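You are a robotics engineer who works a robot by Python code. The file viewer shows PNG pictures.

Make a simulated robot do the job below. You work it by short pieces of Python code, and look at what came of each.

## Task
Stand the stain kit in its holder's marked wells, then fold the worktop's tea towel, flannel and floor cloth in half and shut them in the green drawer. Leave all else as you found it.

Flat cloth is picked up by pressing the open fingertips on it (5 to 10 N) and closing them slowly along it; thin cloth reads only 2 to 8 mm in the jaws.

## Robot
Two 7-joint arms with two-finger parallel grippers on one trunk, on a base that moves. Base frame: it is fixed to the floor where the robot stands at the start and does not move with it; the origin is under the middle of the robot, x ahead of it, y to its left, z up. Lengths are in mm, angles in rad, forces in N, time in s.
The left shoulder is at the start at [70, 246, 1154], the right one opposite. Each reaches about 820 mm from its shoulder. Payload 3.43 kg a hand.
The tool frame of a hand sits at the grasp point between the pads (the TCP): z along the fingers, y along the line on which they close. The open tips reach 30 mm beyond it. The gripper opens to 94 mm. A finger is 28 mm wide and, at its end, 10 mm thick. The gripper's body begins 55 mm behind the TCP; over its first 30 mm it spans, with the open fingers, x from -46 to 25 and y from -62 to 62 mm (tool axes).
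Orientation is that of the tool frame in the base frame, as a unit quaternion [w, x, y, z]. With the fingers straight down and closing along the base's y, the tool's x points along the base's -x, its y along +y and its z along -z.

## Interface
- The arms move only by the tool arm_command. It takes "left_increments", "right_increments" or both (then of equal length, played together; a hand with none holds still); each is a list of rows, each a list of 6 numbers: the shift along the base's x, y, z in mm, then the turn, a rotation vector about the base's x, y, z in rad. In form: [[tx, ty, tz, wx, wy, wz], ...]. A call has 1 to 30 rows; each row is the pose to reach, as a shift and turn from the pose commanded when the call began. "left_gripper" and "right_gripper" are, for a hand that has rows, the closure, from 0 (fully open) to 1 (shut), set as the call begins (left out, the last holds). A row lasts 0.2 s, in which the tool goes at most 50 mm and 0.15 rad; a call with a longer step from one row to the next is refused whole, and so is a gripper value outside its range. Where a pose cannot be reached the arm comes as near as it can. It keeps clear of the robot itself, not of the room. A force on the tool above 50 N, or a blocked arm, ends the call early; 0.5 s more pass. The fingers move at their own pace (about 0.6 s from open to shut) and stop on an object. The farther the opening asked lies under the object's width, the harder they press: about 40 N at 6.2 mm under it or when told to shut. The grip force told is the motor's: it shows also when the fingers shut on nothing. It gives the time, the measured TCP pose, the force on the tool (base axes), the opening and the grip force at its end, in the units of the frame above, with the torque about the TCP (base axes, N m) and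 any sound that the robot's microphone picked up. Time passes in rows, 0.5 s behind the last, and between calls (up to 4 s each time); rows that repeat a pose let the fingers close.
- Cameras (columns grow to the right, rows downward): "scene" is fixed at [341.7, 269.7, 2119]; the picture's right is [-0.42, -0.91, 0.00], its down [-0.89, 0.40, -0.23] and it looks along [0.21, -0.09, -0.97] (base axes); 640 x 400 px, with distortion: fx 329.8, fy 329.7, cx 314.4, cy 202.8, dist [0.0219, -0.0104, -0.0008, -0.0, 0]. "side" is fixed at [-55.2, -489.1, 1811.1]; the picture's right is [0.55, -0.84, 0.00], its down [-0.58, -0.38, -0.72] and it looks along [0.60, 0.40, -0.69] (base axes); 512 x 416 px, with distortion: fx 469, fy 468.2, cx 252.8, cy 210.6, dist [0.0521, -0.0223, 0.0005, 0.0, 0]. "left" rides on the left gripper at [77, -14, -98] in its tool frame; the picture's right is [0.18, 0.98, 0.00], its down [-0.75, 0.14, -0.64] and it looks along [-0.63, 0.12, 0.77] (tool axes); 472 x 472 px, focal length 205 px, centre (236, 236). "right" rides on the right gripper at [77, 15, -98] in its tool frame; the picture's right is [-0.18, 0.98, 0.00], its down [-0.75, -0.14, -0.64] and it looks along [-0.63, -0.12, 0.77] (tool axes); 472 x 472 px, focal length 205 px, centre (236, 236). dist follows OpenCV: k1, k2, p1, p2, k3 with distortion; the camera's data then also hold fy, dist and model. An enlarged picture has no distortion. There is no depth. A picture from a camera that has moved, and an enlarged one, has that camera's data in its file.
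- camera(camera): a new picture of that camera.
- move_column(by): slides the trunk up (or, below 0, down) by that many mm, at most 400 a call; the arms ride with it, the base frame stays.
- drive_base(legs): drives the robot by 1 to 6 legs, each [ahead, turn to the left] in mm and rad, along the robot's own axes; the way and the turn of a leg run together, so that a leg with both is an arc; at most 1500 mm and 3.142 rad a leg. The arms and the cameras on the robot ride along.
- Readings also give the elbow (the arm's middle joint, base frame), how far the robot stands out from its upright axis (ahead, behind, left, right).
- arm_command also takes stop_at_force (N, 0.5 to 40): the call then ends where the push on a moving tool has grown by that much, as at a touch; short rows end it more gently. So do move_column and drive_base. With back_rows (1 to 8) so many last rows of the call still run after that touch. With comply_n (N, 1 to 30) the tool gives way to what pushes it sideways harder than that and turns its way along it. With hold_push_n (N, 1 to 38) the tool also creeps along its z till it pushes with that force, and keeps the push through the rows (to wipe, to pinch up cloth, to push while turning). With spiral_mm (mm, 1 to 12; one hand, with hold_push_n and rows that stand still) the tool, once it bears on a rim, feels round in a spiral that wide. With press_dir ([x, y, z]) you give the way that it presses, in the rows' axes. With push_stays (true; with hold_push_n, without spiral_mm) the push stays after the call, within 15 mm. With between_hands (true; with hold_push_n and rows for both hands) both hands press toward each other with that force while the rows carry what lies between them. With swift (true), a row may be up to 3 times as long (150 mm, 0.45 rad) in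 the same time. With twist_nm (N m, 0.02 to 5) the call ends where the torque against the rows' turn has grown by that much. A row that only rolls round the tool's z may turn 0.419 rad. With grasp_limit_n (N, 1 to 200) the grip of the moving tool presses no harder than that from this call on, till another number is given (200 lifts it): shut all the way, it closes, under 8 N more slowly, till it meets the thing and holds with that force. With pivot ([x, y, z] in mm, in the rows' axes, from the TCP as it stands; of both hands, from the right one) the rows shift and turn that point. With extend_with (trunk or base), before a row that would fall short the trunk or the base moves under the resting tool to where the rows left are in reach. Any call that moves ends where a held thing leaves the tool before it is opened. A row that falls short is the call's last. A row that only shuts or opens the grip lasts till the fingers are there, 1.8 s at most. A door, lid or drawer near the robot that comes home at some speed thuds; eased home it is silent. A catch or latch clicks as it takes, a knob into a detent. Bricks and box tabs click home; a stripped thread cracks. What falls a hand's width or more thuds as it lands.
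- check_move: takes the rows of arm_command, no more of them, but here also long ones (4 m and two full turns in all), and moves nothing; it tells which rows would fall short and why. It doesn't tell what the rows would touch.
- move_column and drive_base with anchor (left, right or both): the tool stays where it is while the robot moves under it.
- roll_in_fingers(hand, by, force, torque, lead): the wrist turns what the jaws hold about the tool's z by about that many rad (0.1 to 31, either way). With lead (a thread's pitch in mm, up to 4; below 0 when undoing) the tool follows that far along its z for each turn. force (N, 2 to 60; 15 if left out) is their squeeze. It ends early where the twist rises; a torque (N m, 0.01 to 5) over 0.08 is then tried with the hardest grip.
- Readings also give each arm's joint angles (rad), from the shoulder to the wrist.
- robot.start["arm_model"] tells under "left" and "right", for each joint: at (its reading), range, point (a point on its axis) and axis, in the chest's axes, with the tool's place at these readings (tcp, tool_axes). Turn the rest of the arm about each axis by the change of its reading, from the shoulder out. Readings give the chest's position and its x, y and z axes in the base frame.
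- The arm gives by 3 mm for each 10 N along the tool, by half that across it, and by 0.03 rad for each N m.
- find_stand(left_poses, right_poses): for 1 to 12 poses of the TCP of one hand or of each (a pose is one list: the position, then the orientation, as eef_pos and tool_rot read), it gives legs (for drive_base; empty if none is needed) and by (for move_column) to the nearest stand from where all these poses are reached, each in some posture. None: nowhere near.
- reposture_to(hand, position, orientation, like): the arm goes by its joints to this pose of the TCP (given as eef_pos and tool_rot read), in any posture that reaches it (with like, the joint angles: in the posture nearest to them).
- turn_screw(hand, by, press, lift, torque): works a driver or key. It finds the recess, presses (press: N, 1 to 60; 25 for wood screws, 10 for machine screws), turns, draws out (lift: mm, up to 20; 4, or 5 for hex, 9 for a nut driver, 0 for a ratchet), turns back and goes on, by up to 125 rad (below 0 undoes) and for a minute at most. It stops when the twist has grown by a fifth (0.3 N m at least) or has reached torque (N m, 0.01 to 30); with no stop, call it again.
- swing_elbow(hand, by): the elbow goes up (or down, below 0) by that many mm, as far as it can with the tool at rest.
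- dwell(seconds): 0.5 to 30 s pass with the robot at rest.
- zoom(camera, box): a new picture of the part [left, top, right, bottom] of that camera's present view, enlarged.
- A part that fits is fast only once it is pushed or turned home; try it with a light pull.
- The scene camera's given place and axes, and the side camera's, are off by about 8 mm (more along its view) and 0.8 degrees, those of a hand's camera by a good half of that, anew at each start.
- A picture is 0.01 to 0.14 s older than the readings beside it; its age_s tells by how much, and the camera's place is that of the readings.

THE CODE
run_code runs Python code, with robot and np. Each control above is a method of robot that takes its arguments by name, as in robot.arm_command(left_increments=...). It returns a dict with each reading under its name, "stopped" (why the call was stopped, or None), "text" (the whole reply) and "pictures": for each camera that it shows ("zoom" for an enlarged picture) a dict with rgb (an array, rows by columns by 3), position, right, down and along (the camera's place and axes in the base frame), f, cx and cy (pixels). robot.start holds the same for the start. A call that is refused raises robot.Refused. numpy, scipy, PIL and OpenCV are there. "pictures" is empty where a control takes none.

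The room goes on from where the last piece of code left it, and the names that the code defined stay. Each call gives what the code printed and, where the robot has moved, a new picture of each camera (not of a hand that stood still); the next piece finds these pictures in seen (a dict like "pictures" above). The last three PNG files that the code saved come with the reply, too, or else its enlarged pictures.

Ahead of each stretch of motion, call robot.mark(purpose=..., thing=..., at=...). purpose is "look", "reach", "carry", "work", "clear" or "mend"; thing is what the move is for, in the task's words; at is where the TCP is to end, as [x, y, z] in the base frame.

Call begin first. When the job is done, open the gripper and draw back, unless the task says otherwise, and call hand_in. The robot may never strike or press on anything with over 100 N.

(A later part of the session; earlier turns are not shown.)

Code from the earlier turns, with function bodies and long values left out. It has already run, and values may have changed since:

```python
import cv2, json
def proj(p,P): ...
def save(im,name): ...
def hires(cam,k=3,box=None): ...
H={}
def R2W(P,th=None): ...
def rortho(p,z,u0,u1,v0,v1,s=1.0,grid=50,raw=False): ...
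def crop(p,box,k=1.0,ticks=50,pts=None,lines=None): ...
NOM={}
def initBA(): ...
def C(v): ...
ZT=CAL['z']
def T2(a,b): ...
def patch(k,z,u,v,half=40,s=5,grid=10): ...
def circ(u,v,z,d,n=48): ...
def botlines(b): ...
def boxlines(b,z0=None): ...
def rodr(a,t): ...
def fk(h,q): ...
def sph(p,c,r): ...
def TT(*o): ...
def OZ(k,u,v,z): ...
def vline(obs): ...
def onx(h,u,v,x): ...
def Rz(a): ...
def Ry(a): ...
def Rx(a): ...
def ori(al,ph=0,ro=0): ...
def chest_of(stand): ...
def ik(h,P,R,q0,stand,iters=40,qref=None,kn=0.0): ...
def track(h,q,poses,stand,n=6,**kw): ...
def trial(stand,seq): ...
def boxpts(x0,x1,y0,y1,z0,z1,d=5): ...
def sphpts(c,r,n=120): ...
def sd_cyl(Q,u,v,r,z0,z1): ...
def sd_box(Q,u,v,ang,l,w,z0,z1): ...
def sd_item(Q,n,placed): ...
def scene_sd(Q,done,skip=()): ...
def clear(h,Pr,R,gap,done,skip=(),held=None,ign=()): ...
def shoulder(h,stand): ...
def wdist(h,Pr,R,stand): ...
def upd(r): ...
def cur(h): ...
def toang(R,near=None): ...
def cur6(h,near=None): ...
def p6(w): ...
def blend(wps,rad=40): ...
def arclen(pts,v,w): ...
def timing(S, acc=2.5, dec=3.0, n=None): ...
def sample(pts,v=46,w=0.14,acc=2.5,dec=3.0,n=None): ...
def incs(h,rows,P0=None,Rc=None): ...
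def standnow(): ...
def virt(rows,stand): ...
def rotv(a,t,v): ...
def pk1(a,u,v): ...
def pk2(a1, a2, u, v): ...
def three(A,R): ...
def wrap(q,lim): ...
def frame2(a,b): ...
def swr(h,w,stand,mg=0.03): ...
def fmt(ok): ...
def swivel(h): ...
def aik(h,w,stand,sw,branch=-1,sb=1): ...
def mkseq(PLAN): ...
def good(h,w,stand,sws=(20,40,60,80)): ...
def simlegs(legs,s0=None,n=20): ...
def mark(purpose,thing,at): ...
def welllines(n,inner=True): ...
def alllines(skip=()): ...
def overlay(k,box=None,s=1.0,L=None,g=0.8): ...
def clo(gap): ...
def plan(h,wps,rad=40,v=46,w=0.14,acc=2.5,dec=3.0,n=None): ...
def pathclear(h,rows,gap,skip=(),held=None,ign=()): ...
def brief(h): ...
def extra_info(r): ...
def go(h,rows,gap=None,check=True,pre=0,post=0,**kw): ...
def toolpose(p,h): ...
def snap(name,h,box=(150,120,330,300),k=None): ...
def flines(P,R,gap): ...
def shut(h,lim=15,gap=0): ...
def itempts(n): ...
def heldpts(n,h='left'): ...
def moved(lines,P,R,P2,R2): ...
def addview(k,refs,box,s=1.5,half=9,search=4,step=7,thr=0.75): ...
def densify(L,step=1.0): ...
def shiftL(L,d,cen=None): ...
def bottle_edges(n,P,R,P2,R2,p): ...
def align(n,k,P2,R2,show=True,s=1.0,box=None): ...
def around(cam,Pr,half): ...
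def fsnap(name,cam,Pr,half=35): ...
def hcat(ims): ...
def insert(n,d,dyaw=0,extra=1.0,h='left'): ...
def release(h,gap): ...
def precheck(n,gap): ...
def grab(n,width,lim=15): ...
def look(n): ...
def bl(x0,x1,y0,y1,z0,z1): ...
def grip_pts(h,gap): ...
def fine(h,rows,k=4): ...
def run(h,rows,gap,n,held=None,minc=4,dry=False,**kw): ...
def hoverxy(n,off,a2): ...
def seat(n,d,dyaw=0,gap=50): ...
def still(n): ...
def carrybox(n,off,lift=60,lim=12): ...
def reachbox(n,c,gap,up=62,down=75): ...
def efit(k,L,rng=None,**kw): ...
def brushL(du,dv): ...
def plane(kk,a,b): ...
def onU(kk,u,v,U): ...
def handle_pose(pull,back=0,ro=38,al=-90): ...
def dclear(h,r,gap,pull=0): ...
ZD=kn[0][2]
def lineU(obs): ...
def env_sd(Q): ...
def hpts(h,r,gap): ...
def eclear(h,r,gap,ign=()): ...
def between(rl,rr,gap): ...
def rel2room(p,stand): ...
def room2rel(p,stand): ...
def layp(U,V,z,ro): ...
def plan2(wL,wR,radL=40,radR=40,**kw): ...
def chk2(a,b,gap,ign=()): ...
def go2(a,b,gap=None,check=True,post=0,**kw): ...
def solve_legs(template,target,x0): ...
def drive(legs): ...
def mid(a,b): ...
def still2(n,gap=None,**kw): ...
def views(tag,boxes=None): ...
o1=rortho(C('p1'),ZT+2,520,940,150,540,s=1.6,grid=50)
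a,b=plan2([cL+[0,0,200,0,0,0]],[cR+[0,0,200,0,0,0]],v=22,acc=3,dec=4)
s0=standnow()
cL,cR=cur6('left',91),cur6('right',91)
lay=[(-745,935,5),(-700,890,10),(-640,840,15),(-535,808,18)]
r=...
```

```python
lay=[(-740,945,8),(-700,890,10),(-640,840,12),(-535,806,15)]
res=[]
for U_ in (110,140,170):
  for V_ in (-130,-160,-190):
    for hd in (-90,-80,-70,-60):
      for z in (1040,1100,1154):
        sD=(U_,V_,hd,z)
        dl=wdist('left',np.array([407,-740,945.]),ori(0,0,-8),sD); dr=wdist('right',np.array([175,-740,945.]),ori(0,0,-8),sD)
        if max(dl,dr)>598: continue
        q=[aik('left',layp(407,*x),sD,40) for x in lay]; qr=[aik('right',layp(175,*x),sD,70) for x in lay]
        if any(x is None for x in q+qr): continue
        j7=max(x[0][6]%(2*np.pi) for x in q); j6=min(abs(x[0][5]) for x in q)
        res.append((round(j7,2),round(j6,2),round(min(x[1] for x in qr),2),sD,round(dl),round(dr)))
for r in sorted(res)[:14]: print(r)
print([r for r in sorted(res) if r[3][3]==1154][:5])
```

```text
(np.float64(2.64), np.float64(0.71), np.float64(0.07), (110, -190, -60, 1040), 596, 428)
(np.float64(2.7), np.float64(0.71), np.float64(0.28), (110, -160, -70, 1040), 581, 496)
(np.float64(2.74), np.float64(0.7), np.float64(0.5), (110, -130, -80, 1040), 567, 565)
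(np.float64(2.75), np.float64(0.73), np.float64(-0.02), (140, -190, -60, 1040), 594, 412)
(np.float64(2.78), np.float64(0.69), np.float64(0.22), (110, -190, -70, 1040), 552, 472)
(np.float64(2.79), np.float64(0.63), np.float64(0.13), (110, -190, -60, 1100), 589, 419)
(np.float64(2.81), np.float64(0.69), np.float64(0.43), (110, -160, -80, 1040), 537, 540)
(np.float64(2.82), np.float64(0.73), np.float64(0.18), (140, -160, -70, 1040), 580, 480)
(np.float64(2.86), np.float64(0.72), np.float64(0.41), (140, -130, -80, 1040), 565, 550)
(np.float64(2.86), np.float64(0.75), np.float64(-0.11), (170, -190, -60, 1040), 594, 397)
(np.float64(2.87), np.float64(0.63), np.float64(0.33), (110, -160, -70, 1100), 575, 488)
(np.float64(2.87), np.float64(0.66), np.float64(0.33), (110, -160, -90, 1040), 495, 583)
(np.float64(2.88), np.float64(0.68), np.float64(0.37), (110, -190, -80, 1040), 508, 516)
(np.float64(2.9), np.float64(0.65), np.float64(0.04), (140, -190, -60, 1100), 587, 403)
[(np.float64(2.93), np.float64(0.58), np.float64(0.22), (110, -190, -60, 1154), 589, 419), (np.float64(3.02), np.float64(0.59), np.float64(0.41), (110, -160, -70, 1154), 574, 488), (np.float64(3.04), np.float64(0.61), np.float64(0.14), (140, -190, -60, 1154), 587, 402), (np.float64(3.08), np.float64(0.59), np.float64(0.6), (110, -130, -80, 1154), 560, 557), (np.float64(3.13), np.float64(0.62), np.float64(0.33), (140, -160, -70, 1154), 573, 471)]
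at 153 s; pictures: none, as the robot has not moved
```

```python
stD=(112,-140,-82,1040)
legs=solve_legs(lambda x:[[-15,x[0]],[x[1],0],[80,x[2]]],stD,[-1.75,280,0.3]); print(legs)
for t in simlegs(legs,n=4): print(t.round(),'L',rel2room(room2rel(cL,s0),t)[:2].round(),'R',rel2room(room2rel(cR,s0),t)[:2].round())
mark('carry','tea towel',[291,-738,1138])
drive(legs)
cL,cR=cur6('left',0),cur6('right',0); sp=np.linalg.norm((cL-cR)[:2]); print('spacing',sp)
```

```text
[[-15.0, -1.7414711796512483], [290.6641669587759, 0.0], [80.0, 0.30145112934496504]]
[165. 217. -24.] L [769. 190.] R [677. -22.]
[162. 220. -49.] L [698. -61.] R [ 525. -214.]
[160. 223. -74.] L [ 528. -257.] R [ 306. -323.]
[160. 227. -99.] L [ 291. -364.] R [  62. -330.]
[148. 155. -99.] L [ 279. -436.] R [  50. -402.]
[136.  83. -99.] L [ 268. -508.] R [  39. -474.]
[125.  11. -99.] L [ 256. -579.] R [  27. -545.]
[113. -60. -99.] L [ 244. -651.] R [  15. -617.]
[110. -80. -95.] L [ 286. -659.] R [  55. -643.]
[ 109. -100.  -91.] L [ 328. -665.] R [  97. -665.]
[ 110. -120.  -86.] L [ 370. -666.] R [ 140. -685.]
[ 112. -140.  -82.] L [ 413. -665.] R [ 184. -701.]
stand [ 101.8 -144.2  -83.6 1154.8] None
left t=160.9 pose [ 388.2 -677.3 1136.7    7.4   -0.1   -0.2] F [-0.6  0.1  0.1] T [-0.06  0.03 -0.03] gap 2.5 grip 24.1 sw 42 q [ 2.49  0.44  0.63  1.37 -0.18 -1.7   2.57] zc 1154.8 stopped None
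right t=160.9 pose [ 158.2 -706.6 1137.3    7.5   -0.2    0.1] F [ 1.9  0.  -0.7] T [-0.03  0.1  -0.01] gap 2.8 grip 22.9 sw 69 q [ 2.02  0.1   1.38  1.   -0.41 -2.09  0.  ] zc 1154.8 stopped None
spacing 231.83692544545187
at 161 s; pictures: scene, right, left, side
```

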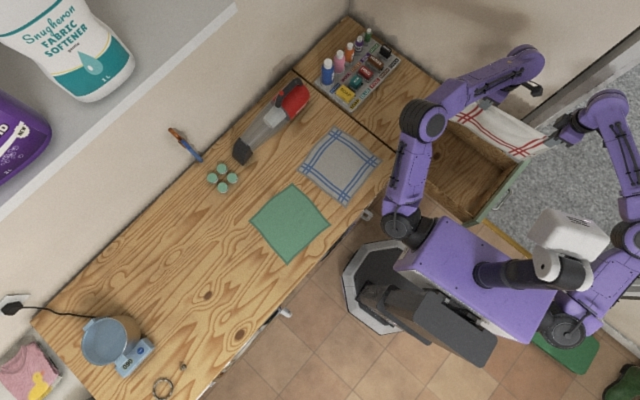

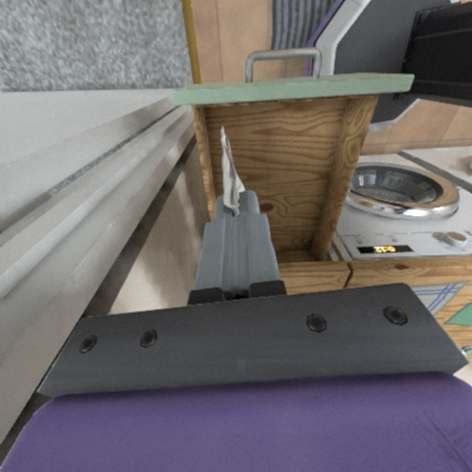

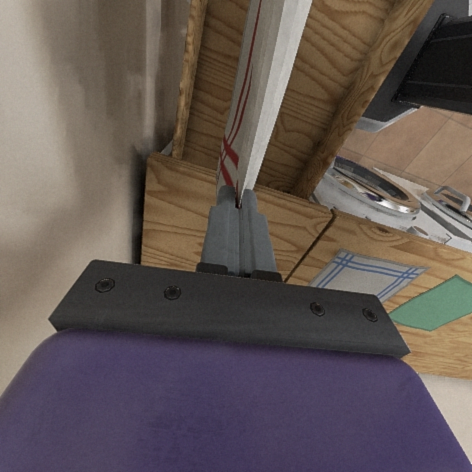

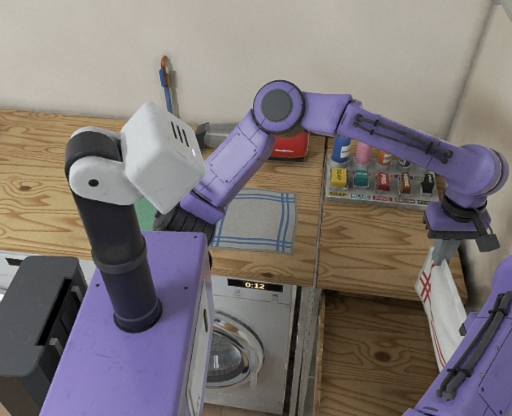

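```python
H['q1']=hires('scene',5,[435,85,570,175]); H['q1s']=hires('side',4,[390,230,500,390]); H['q1r']=dict(robot.zoom(camera='right',box=[170,100,290,220])['pictures']['zoom'],cam='right')
def vortho(p,A,B,z0,z1,ext=70,s=1.5):
    # picture on the vertical plane through A,B (room xy)
    A=np.array(A[:2],float);B=np.array(B[:2],float); L=np.linalg.norm(B-A); e=(B-A)/L
    t=np.arange(-ext,L+ext,1/s); z=np.arange(z1,z0,-1/s); T,Zz=np.meshgrid(t,z)
    uv=proj(p,R2W(np.stack([A[0]+e[0]*T.ravel(),A[1]+e[1]*T.ravel(),Zz.ravel()],1))).reshape(T.shape+(2,)).astype(np.float32)
    im=cv2.remap(np.ascontiguousarray(p['rgb']),uv[...,0],uv[...,1],cv2.INTER_CUBIC)
    for x in np.arange(-50,L+ext,50): c_=int((x+ext)*s); cv2.line(im,(c_,0),(c_,im.shape[0]),(0,200,200),1); cv2.putText(im,str(int(x)),(c_+2,12),0,0.4,(255,255,0),1)
    for x in np.arange(np.ceil(z0/50)*50,z1,50): r_=int((z1-x)*s); cv2.line(im,(0,r_),(im.shape[1],r_),(0,200,200),1); cv2.putText(im,str(int(x)),(2,r_-2),0,0.4,(255,255,0),1)
    return im
save(hcat([crop(H['q1'],[0,0,680,450],1.2),crop(H['q1s'],[0,0,440,640],1),crop(H['q1r'],[0,0,472,472],1)]),'a1.png')
save(hcat([vortho(C(k),cL,cR,890,1170,s=2) for k in ['q1','q1s']]),'b1.png')
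```

```text
at 163 s; pictures: a1.png, b1.png
```

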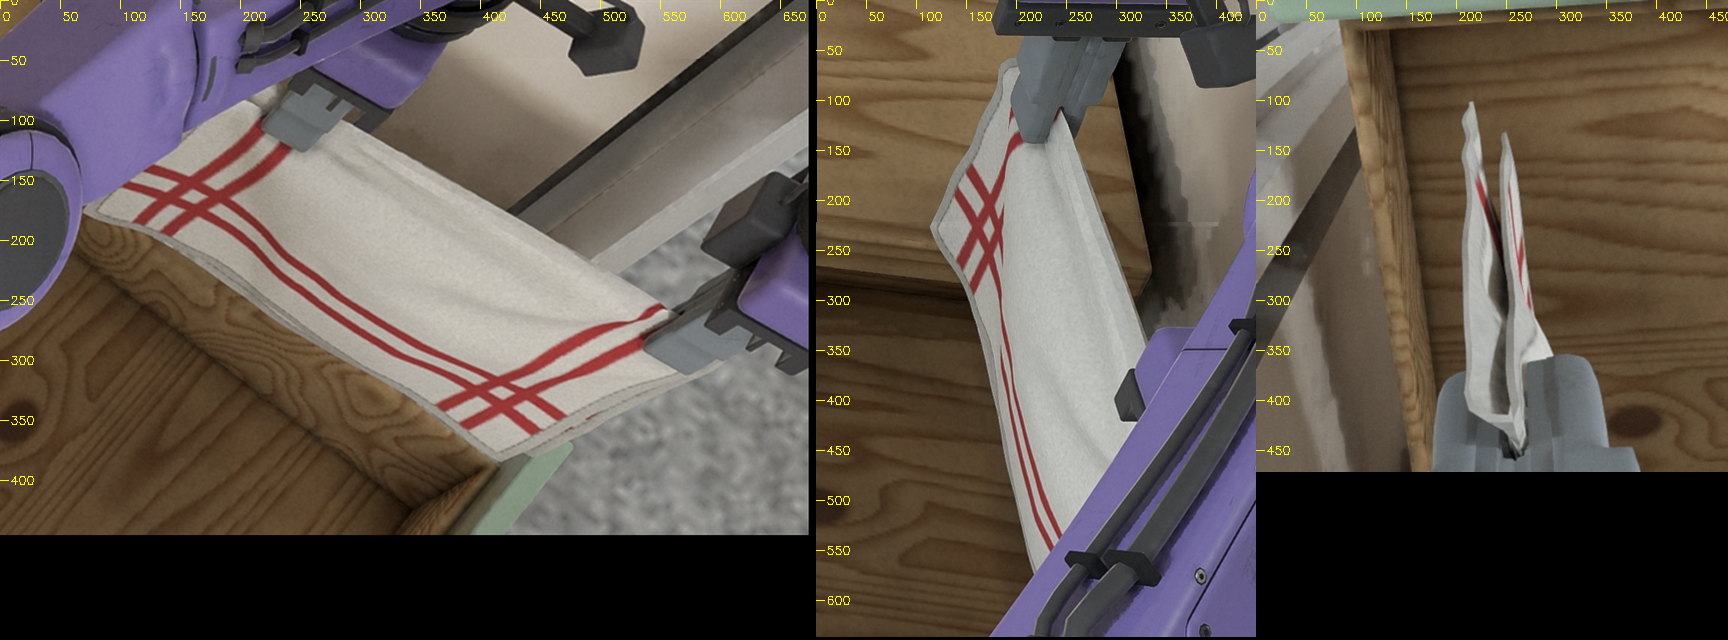

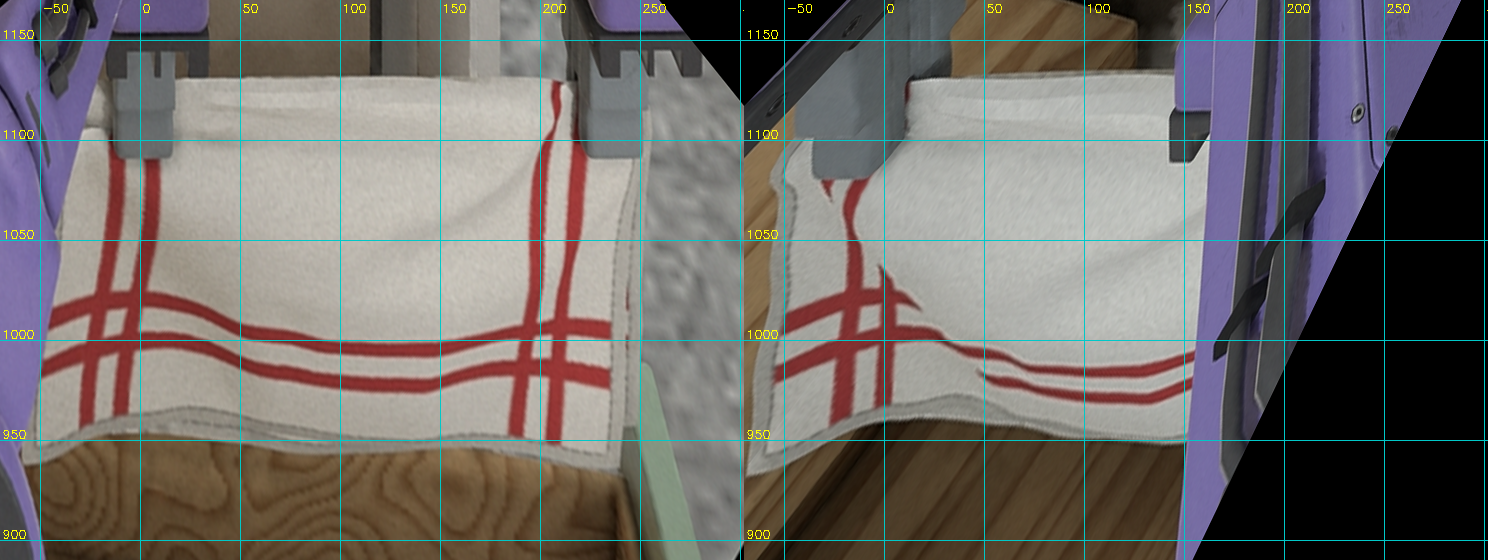

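```python
_gp0=grip_pts
def grip_pts(h,gap):
    c=NOM[h][0]; br=np.vstack([sphpts(np.array([35,c[1]/2,-140])*(1-t)+(c+[4,0,-14])*t,14,30) for t in np.linspace(0,1,5)])
    return np.vstack([_gp0(h,gap),br])
UL=397; UR=UL-231.5
for z in (805,795,785):
    for ro in (10,15,20): print(z,ro,eclear('left',layp(UL,-555,z,ro),4,['floor']),eclear('right',layp(UR,-555,z,ro),4,['floor']),eclear('right',layp(UR,-540,z,ro),35,['floor']))
a,b=plan2([layp(UL,-738,1115,0)],[layp(UR,-738,1115,0)],v=20,acc=3,dec=3)
print(np.linalg.norm((a-b)[:,:3],axis=1)); chk2(a,b,4)
mark('carry','tea towel',[281,-738,1000]); go2(a,b)
r=upd(robot.move_column(by=-114)); brief('left');brief('right'); extra_info(r)
H['q2']=hires('scene',5,[410,95,545,195]); H['q2s']=hires('side',4,[370,260,480,416]); H['q2r']=dict(robot.zoom(camera='right',box=[140,40,340,240])['pictures']['zoom'],cam='right'); H['q2l']=dict(robot.zoom(camera='left',box=[140,60,340,260])['pictures']['zoom'],cam='left')
save(hcat([H['q2']['rgb'],H['q2s']['rgb']]),'a1.png'); save(hcat([H['q2l']['rgb'],H['q2r']['rgb']]),'b1.png')
```

```text
805 10 (19, 'top') (14, 'panel') (14, 'panel')
805 15 (18, 'near') (11, 'panel') (11, 'panel')
805 20 (12, 'near') (8, 'panel') (8, 'panel')
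795 10 (17, 'near') (5, 'panel') (5, 'panel')
795 15 (12, 'near') (3, 'panel') (3, 'panel')
795 20 (7, 'near') (2, 'panel') (-1, 'near')
785 10 (14, 'near') (0, 'panel') (0, 'near')
785 15 (9, 'near') (-1, 'panel') (-4, 'near')
785 20 (4, 'near') (-4, 'panel') (-4, 'panel')
[231.75 231.52 231.28 231.19 231.3  231.44 231.5 ]
min left (33, 'wall') right (39, 'wall') between 73 rows 7
left t=164.9 pose [ 396.2 -737.4 1115.4    0.3    0.1   -0. ] F [-0.4  0.1  0.2] T [-0.04  0.04  0.  ] gap 2.5 grip 23.9 sw 41 q [ 2.26  0.32  0.66  1.02 -0.14 -1.78  2.36] zc 1154.8 stopped None
right t=164.9 pose [ 165.  -737.3 1115.8    0.4    0.2   -0. ] F [ 0.8 -0.1 -0.5] T [0.01 0.   0.01] gap 2.8 grip 22.0 sw 68 q [ 1.96 -0.01  1.33  0.78 -0.43 -2.06  0.  ] zc 1154.8 stopped None
  >> left joints allow a turn about the tool's z of: [6.109, -1.047]
  >> right joints allow a turn about the tool's z of: [3.316, -3.491]
left t=167.1 pose [ 395.3 -737.  1002.4    0.3    0.2   -0. ] F [-0.7 -0.3  0. ] T [0.05 0.02 0.01] gap 2.5 grip 24.5 sw 43 q [ 2.25  0.34  0.69  1.02 -0.16 -1.79  2.38] zc 1040.8 stopped None
right t=167.1 pose [ 164.7 -736.9 1002.5   -0.1    0.2   -0. ] F [ 0.9 -0.2 -0.3] T [0.   0.06 0.01] gap 2.8 grip 22.5 sw 69 q [ 1.95 -0.01  1.35  0.78 -0.44 -2.07  0.02] zc 1040.8 stopped None
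at 167 s; pictures: scene, right, left, side, a1.png, b1.png
```

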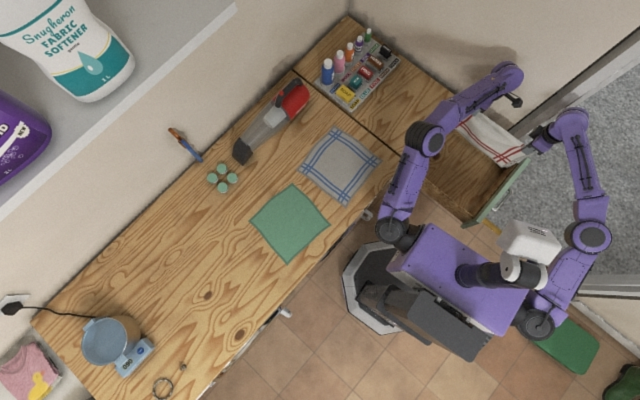

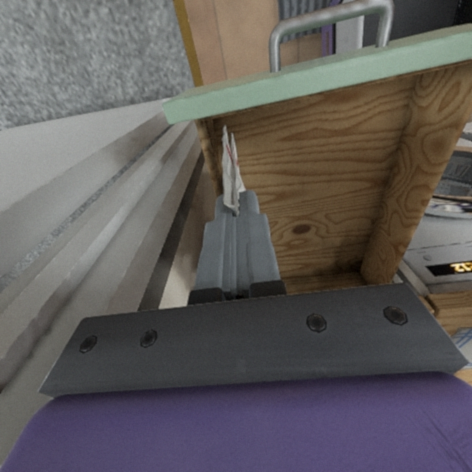

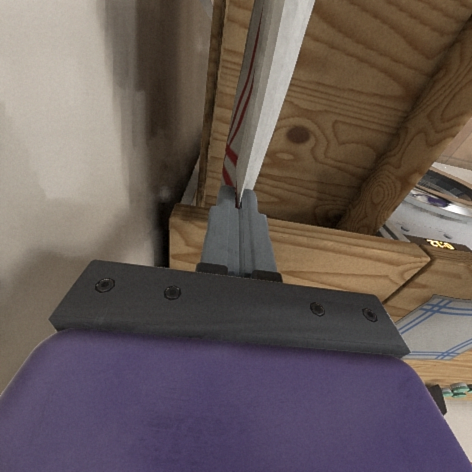

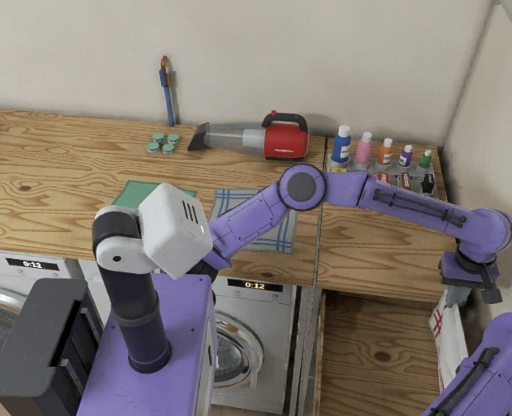

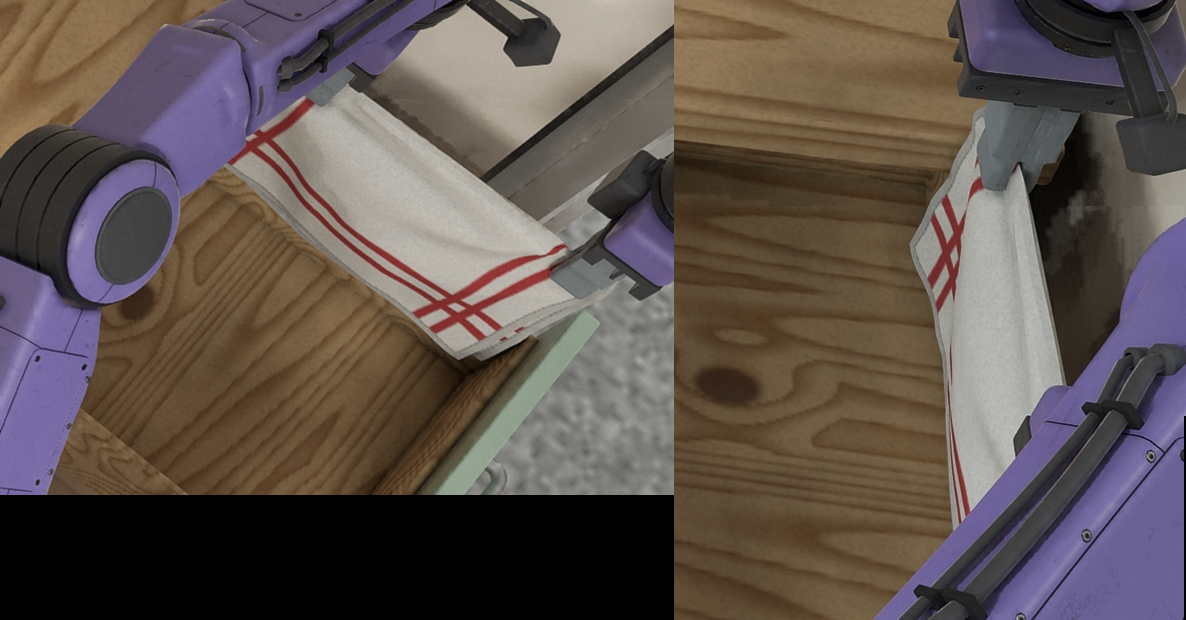

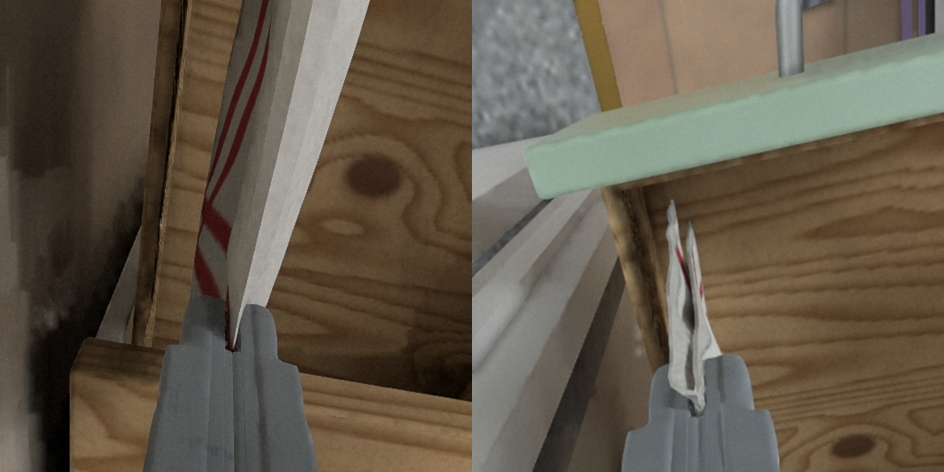

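```python
def laypath(wps,UL,sp,rad=25,v=16):
    c=cur6('left',0); cr=cur6('right',0)
    pts=blend([c]+[layp(UL,*w) for w in wps],rad); a=sample(pts,v,0.1,3,4)
    b=a.copy(); t=np.linspace(0,1,len(a)+1)[1:,None]; d0=cr-c; d1=np.array([-sp,0,0,0,0,0]); b+=d0+(d1-d0)*np.minimum(1,3*t)
    return a,b
a,b=laypath([(-743,948,2),(-712,920,6),(-640,846,11),(-598,812,13),(-558,805,13)],400,231.3)
print(a[:,1:3].round().T); o=chk2(a,b,4,['floor'])
mark('carry','tea towel',mid(a[-1],b[-1])); go2(a,b)
def dviews(tag):
    H[tag]=hires('scene',5,[395,105,525,230]); H[tag+'s']=hires('side',4,[310,270,470,416]); H[tag+'r']=dict(robot.zoom(camera='right',box=[60,0,400,340])['pictures']['zoom'],cam='right'); H[tag+'l']=dict(robot.zoom(camera='left',box=[60,0,400,340])['pictures']['zoom'],cam='left')
    save(hcat([H[tag]['rgb'],H[tag+'s']['rgb']]),'a1.png'); save(hcat([H[tag+'l']['rgb'],H[tag+'r']['rgb']]),'b1.png')
dviews('q3')
```

```text
[[-737. -738. -740. -741. -737. -729. -717. -706. -695. -684. -673. -662. -651. -640. -628. -616. -603. -588. -575. -566. -560. -558.]
 [1000.  992.  979.  963.  948.  935.  925.  914.  903.  891.  880.  869.  858.  847.  836.  827.  818.  812.  808.  806.  805.  805.]]
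min left (16, 'top') right (11, 'panel') between 73 rows 22
left t=172.3 pose [ 400.4 -558.4  804.2   -0.1   -0.2  -12.7] F [-1.2 -0.7  0.5] T [ 0.12  0.07 -0.01] gap 2.5 grip 23.8 sw 39 q [ 2.56  0.65  0.24  2.2  -1.2  -0.71  2.67] zc 1041.7 stopped None
right t=172.3 pose [ 168.5 -558.3  804.2   -0.1    0.   -13. ] F [ 1.1 -0.5 -0.6] T [ 0.06  0.03 -0.01] gap 2.8 grip 22.3 sw 61 q [ 1.93  0.2   1.11  1.9  -1.19 -1.35  0.59] zc 1041.7 stopped None
  >> left joints allow a turn about the tool's z of: [5.76, -2.269]
  >> right joints allow a turn about the tool's z of: [2.793, -3.665]
at 172 s; pictures: scene, right, left, side, a1.png, b1.png
```

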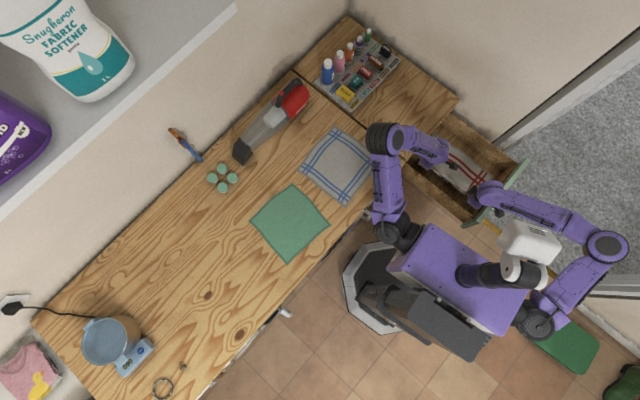

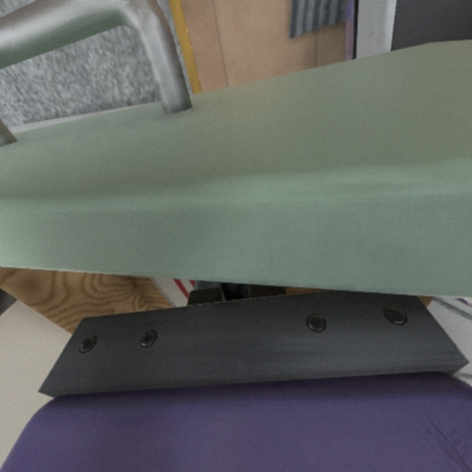

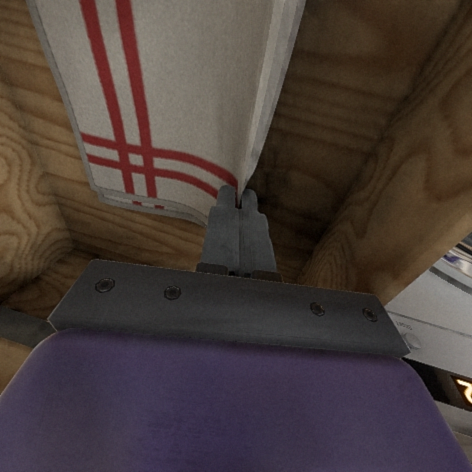

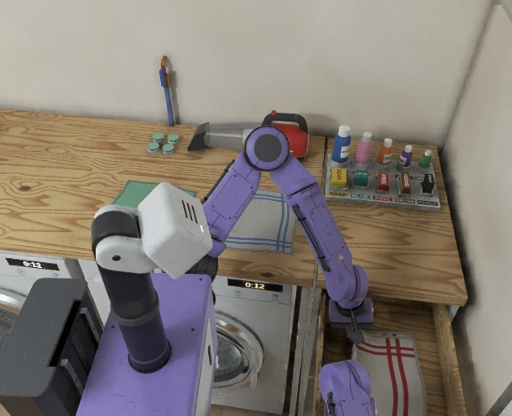

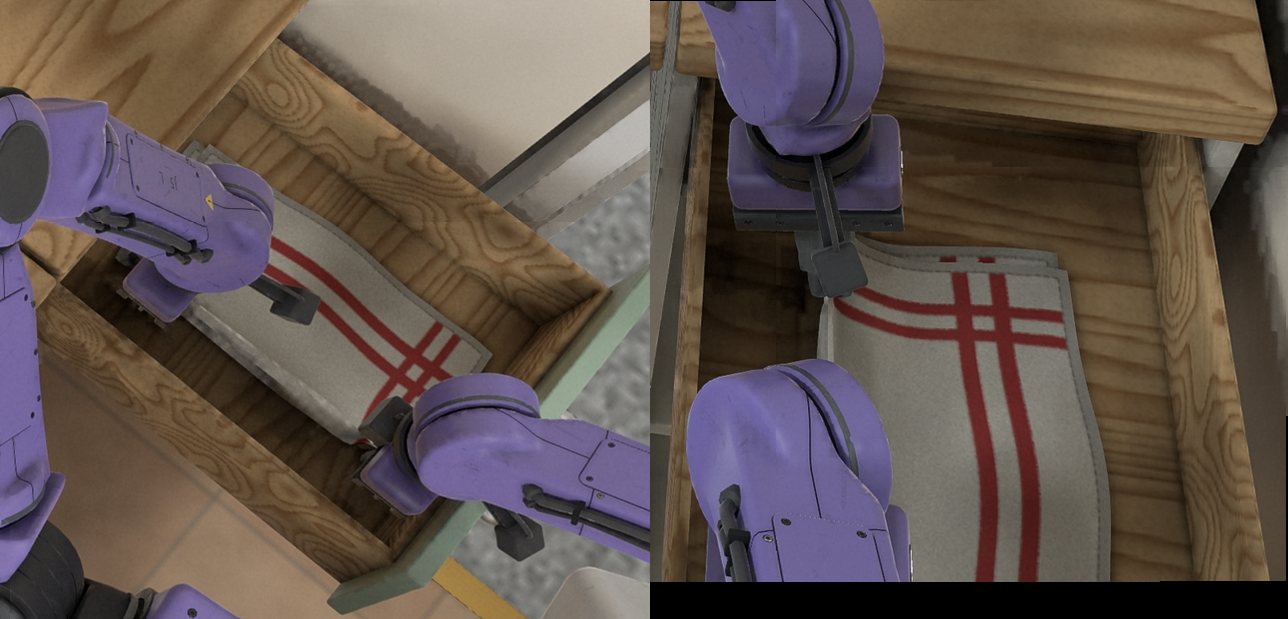

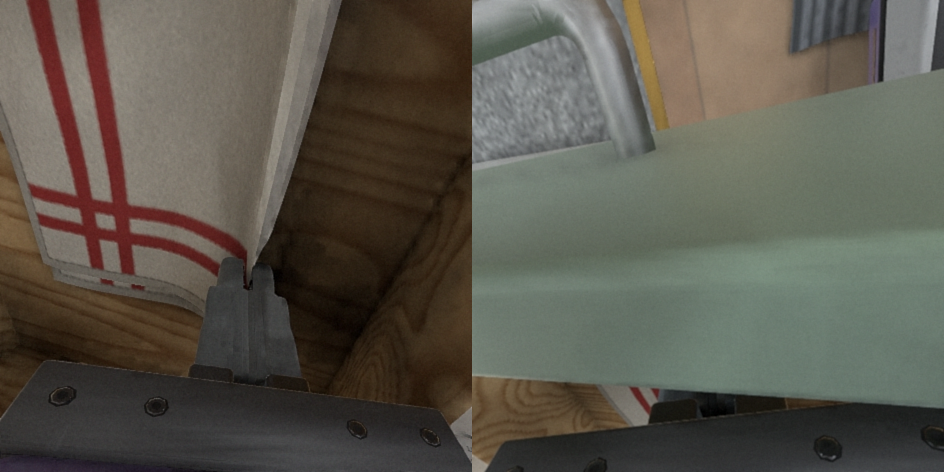

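```python
s0=standnow(); stF=(s0[0],s0[1],3.0,s0[3])
pL=np.array([641.5,106,945,84.5,0,0]); pR=np.array([624,-74,945,84.5,0,0])
print(between(pL,pR,60),[fmt(swr('left',pL+[0,0,z,0,0,0],stF)) for z in(0,120)],[fmt(swr('right',pR+[0,0,z,0,0,0],stF)) for z in(0,120)])
tL,tR=virt([pL+[0,0,75,0,0,0]],stF)[0],virt([pR+[0,0,75,0,0,0]],stF)[0]; print(tL,tR)
def letgo(tL,tR,dv=14):
    out=[]
    for h,t in(('left',tL),('right',tR)):
        c=cur6(h,0); out.append([c+[0,dv*f,dz,0,0,0] for f,dz in[(0.3,0),(0.65,1),(0.9,5),(1.05,16),(1.15,36)]])
    ends=[o[-1] for o in out]
    pts=[blend([e,e+[0,2,95,0,0,5],t],60) for e,t in zip(ends,(tL,tR))]
    n=max(len(sample(p,40,0.12,0.5,3)) for p in pts)
    return [np.vstack([o,sample(p,40,0.12,0.5,3,n)]) for o,p in zip(out,pts)]
a,b=letgo(tL,tR); print(a[:,:3].round().T); o=chk2(a,b,36,['floor'])
print(robot.check_move(left_increments=incs('left',np.vstack([a,virt([pL,pL+[0,0,120,0,0,0]],stF)])),right_increments=incs('right',np.vstack([b,virt([pR,pR+[0,0,120,0,0,0]],stF)])))['text'])
```

```text
23 ['-20..90,120..120', '-30..80'] ['10..120', '0..100']
[ 382.32 -668.2  1020.     -2.07    0.      0.  ] [ 201.6  -661.51 1020.     -2.07    0.      0.  ]
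[[ 400.  400.  400.  400.  400.  400.  400.  397.  393.  389.  385.  383.  382.]
 [-554. -549. -546. -544. -542. -542. -545. -561. -589. -621. -647. -663. -668.]
 [ 804.  805.  809.  820.  840.  869.  907.  942.  968.  989. 1006. 1017. 1020.]]
min left (15, 'top') right (10, 'panel') between 23 rows 13
every row is in reach
at 172 s; pictures: scene, side
```

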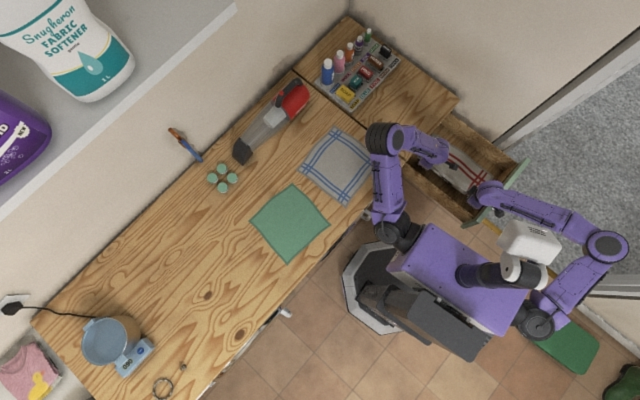

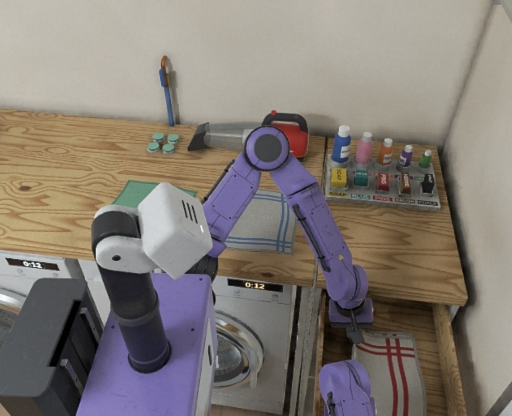

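```python
mark('clear','tea towel',mid(tL,tR)); go2(a,b,gap=36)
dviews('q4')
save(np.hstack([rortho(C(k),ZD+4,100,560,-800,-460,s=1.5,grid=50) for k in ['q4','q4s','q4r']]),'c1.png')
```

```text
left t=175.5 pose [ 382.4 -668.  1020.    -2.1    0.    -0.4] F [ 0.1  0.3 -0.1] T [-0.04  0.03 -0.03] gap 35.5 grip 0.2 sw 38 q [ 2.54  0.42  0.56  1.43 -0.15 -1.64  2.36] zc 1041.0 stopped None
right t=175.5 pose [ 201.4 -661.4 1019.7   -1.7   -0.2   -0.2] F [ 0.   0.  -0.3] T [0.01 0.   0.01] gap 35.8 grip 0.0 sw 63 q [ 2.09  0.03  1.32  1.09 -0.36 -1.98  0.23] zc 1041.0 stopped None
  >> left joints allow a turn about the tool's z of: [6.283, -1.222]
  >> right joints allow a turn about the tool's z of: [3.142, -3.84]
at 175 s; pictures: scene, right, left, side, a1.png, b1.png, c1.png
```

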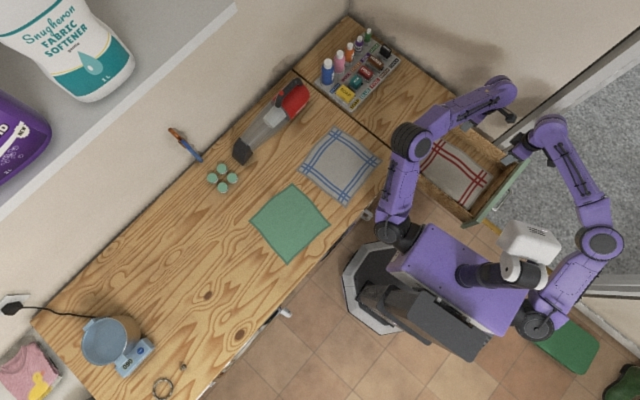

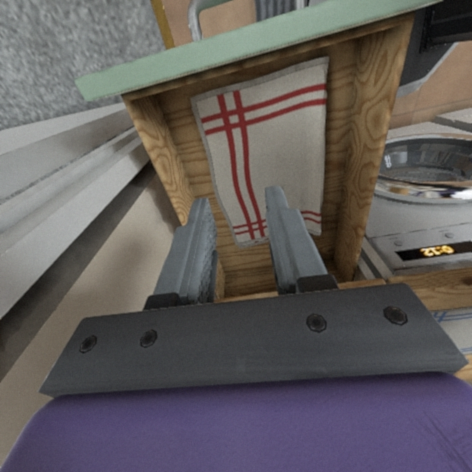

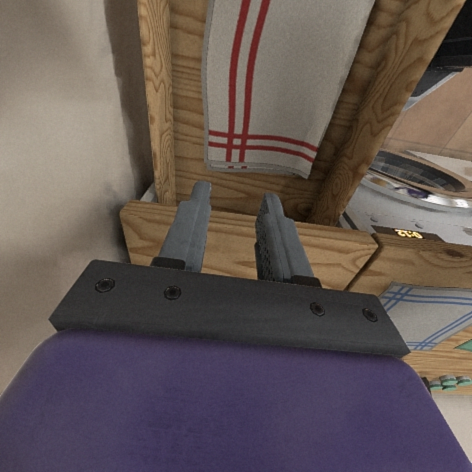

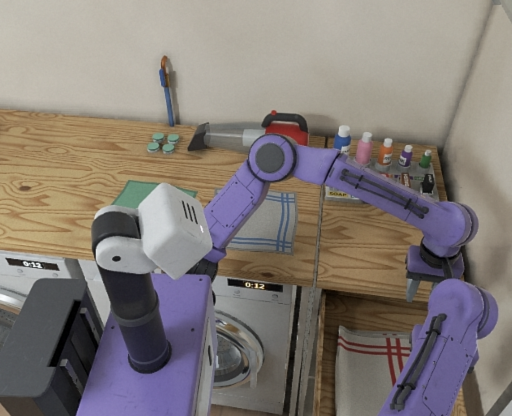

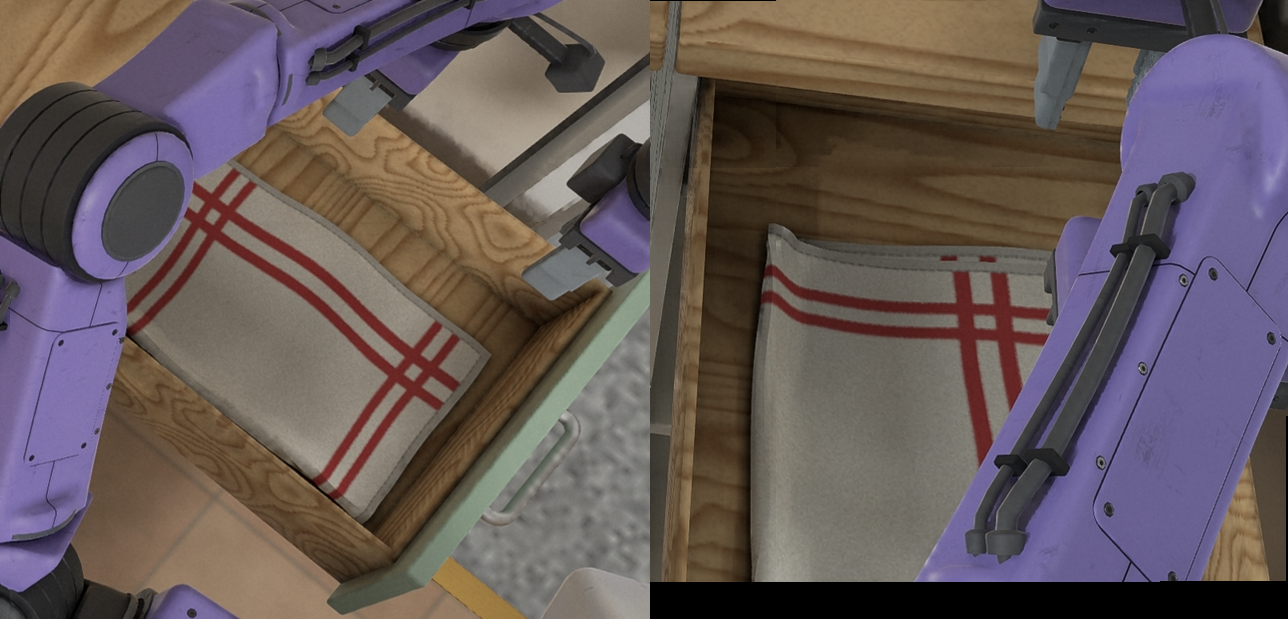

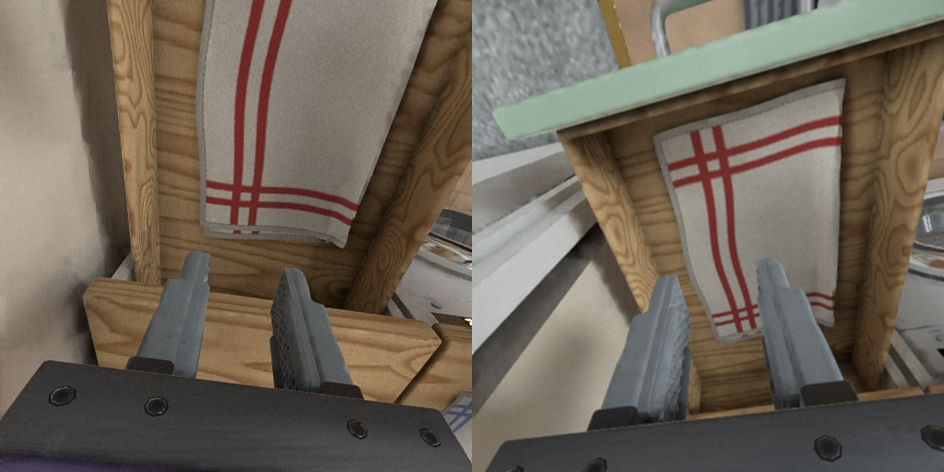

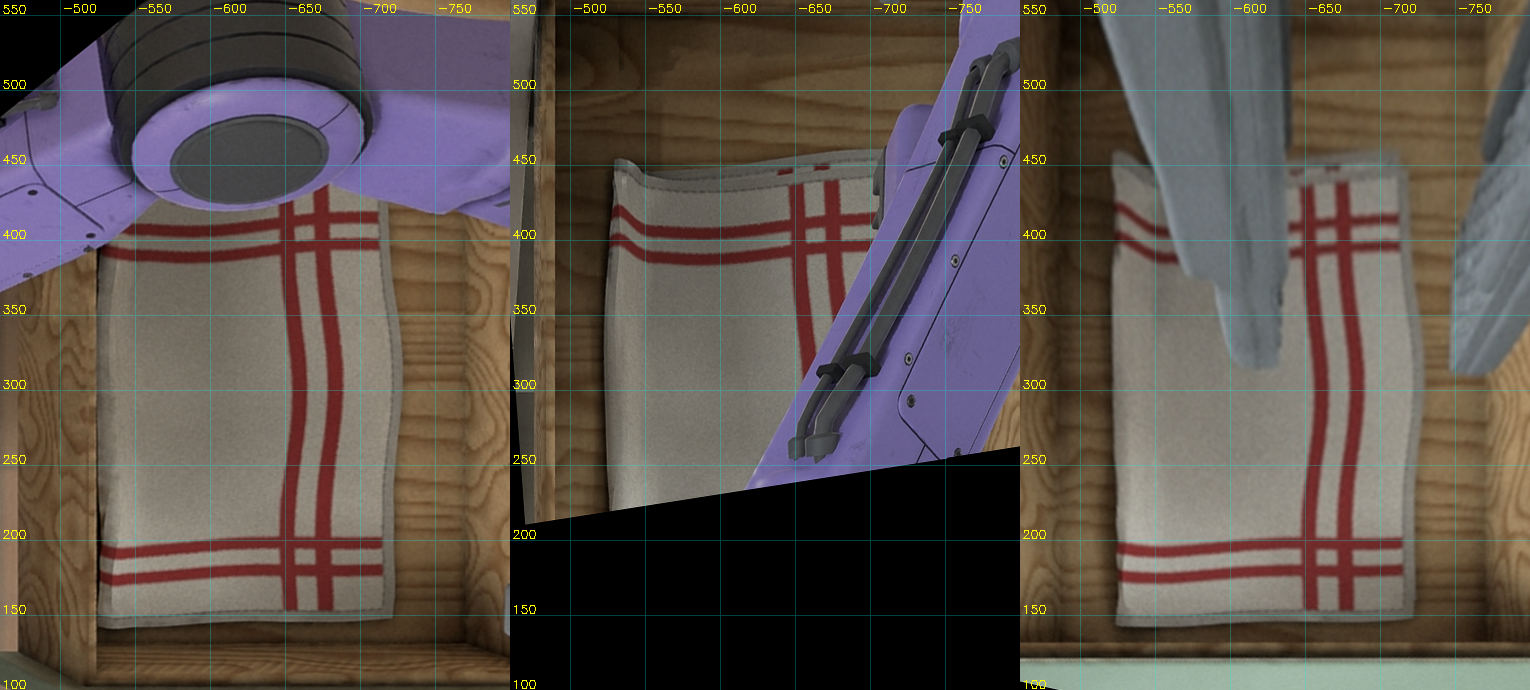

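```python
mark('reach','flannel',mid(pL,pR))
drive([[0,float(np.radians(stF[2]-standnow()[2]))]])
H['fl']=hires('left',2,[0,0,472,240]); H['fr']=hires('right',2,[0,0,472,320])
ims=[]
for k in ['scene5','fl','fr']:
    im=rortho(C(k),ZT+2,490,780,-130,170,s=1.8,grid=50).copy()
    for p in (pL,pR): cv2.circle(im,(int((170-p[1])*1.8),int((780-p[0])*1.8)),4,(255,0,0),-1)
    ims.append(im)
save(np.hstack(ims),'a1.png')
```

```text
stand [ 100.8 -144.5    0.6 1040.9] None
left t=179.6 pose [ 651.    83.4 1019.9   82.2    0.    -0.4] F [0.  0.3 0.3] T [-0.06  0.    0.  ] gap 35.5 grip 0.1 sw 38 q [ 2.54  0.42  0.56  1.43 -0.15 -1.64  2.36] zc 1040.9 stopped None
right t=179.6 pose [ 626.1  -96.5 1019.4   82.4   -0.    -0.3] F [ 0.3  0.2 -0.7] T [-0.04  0.02  0.01] gap 35.8 grip 0.0 sw 62 q [ 2.09  0.03  1.32  1.09 -0.37 -1.98  0.23] zc 1040.9 stopped None
at 180 s; pictures: scene, right, left, side, a1.png
```

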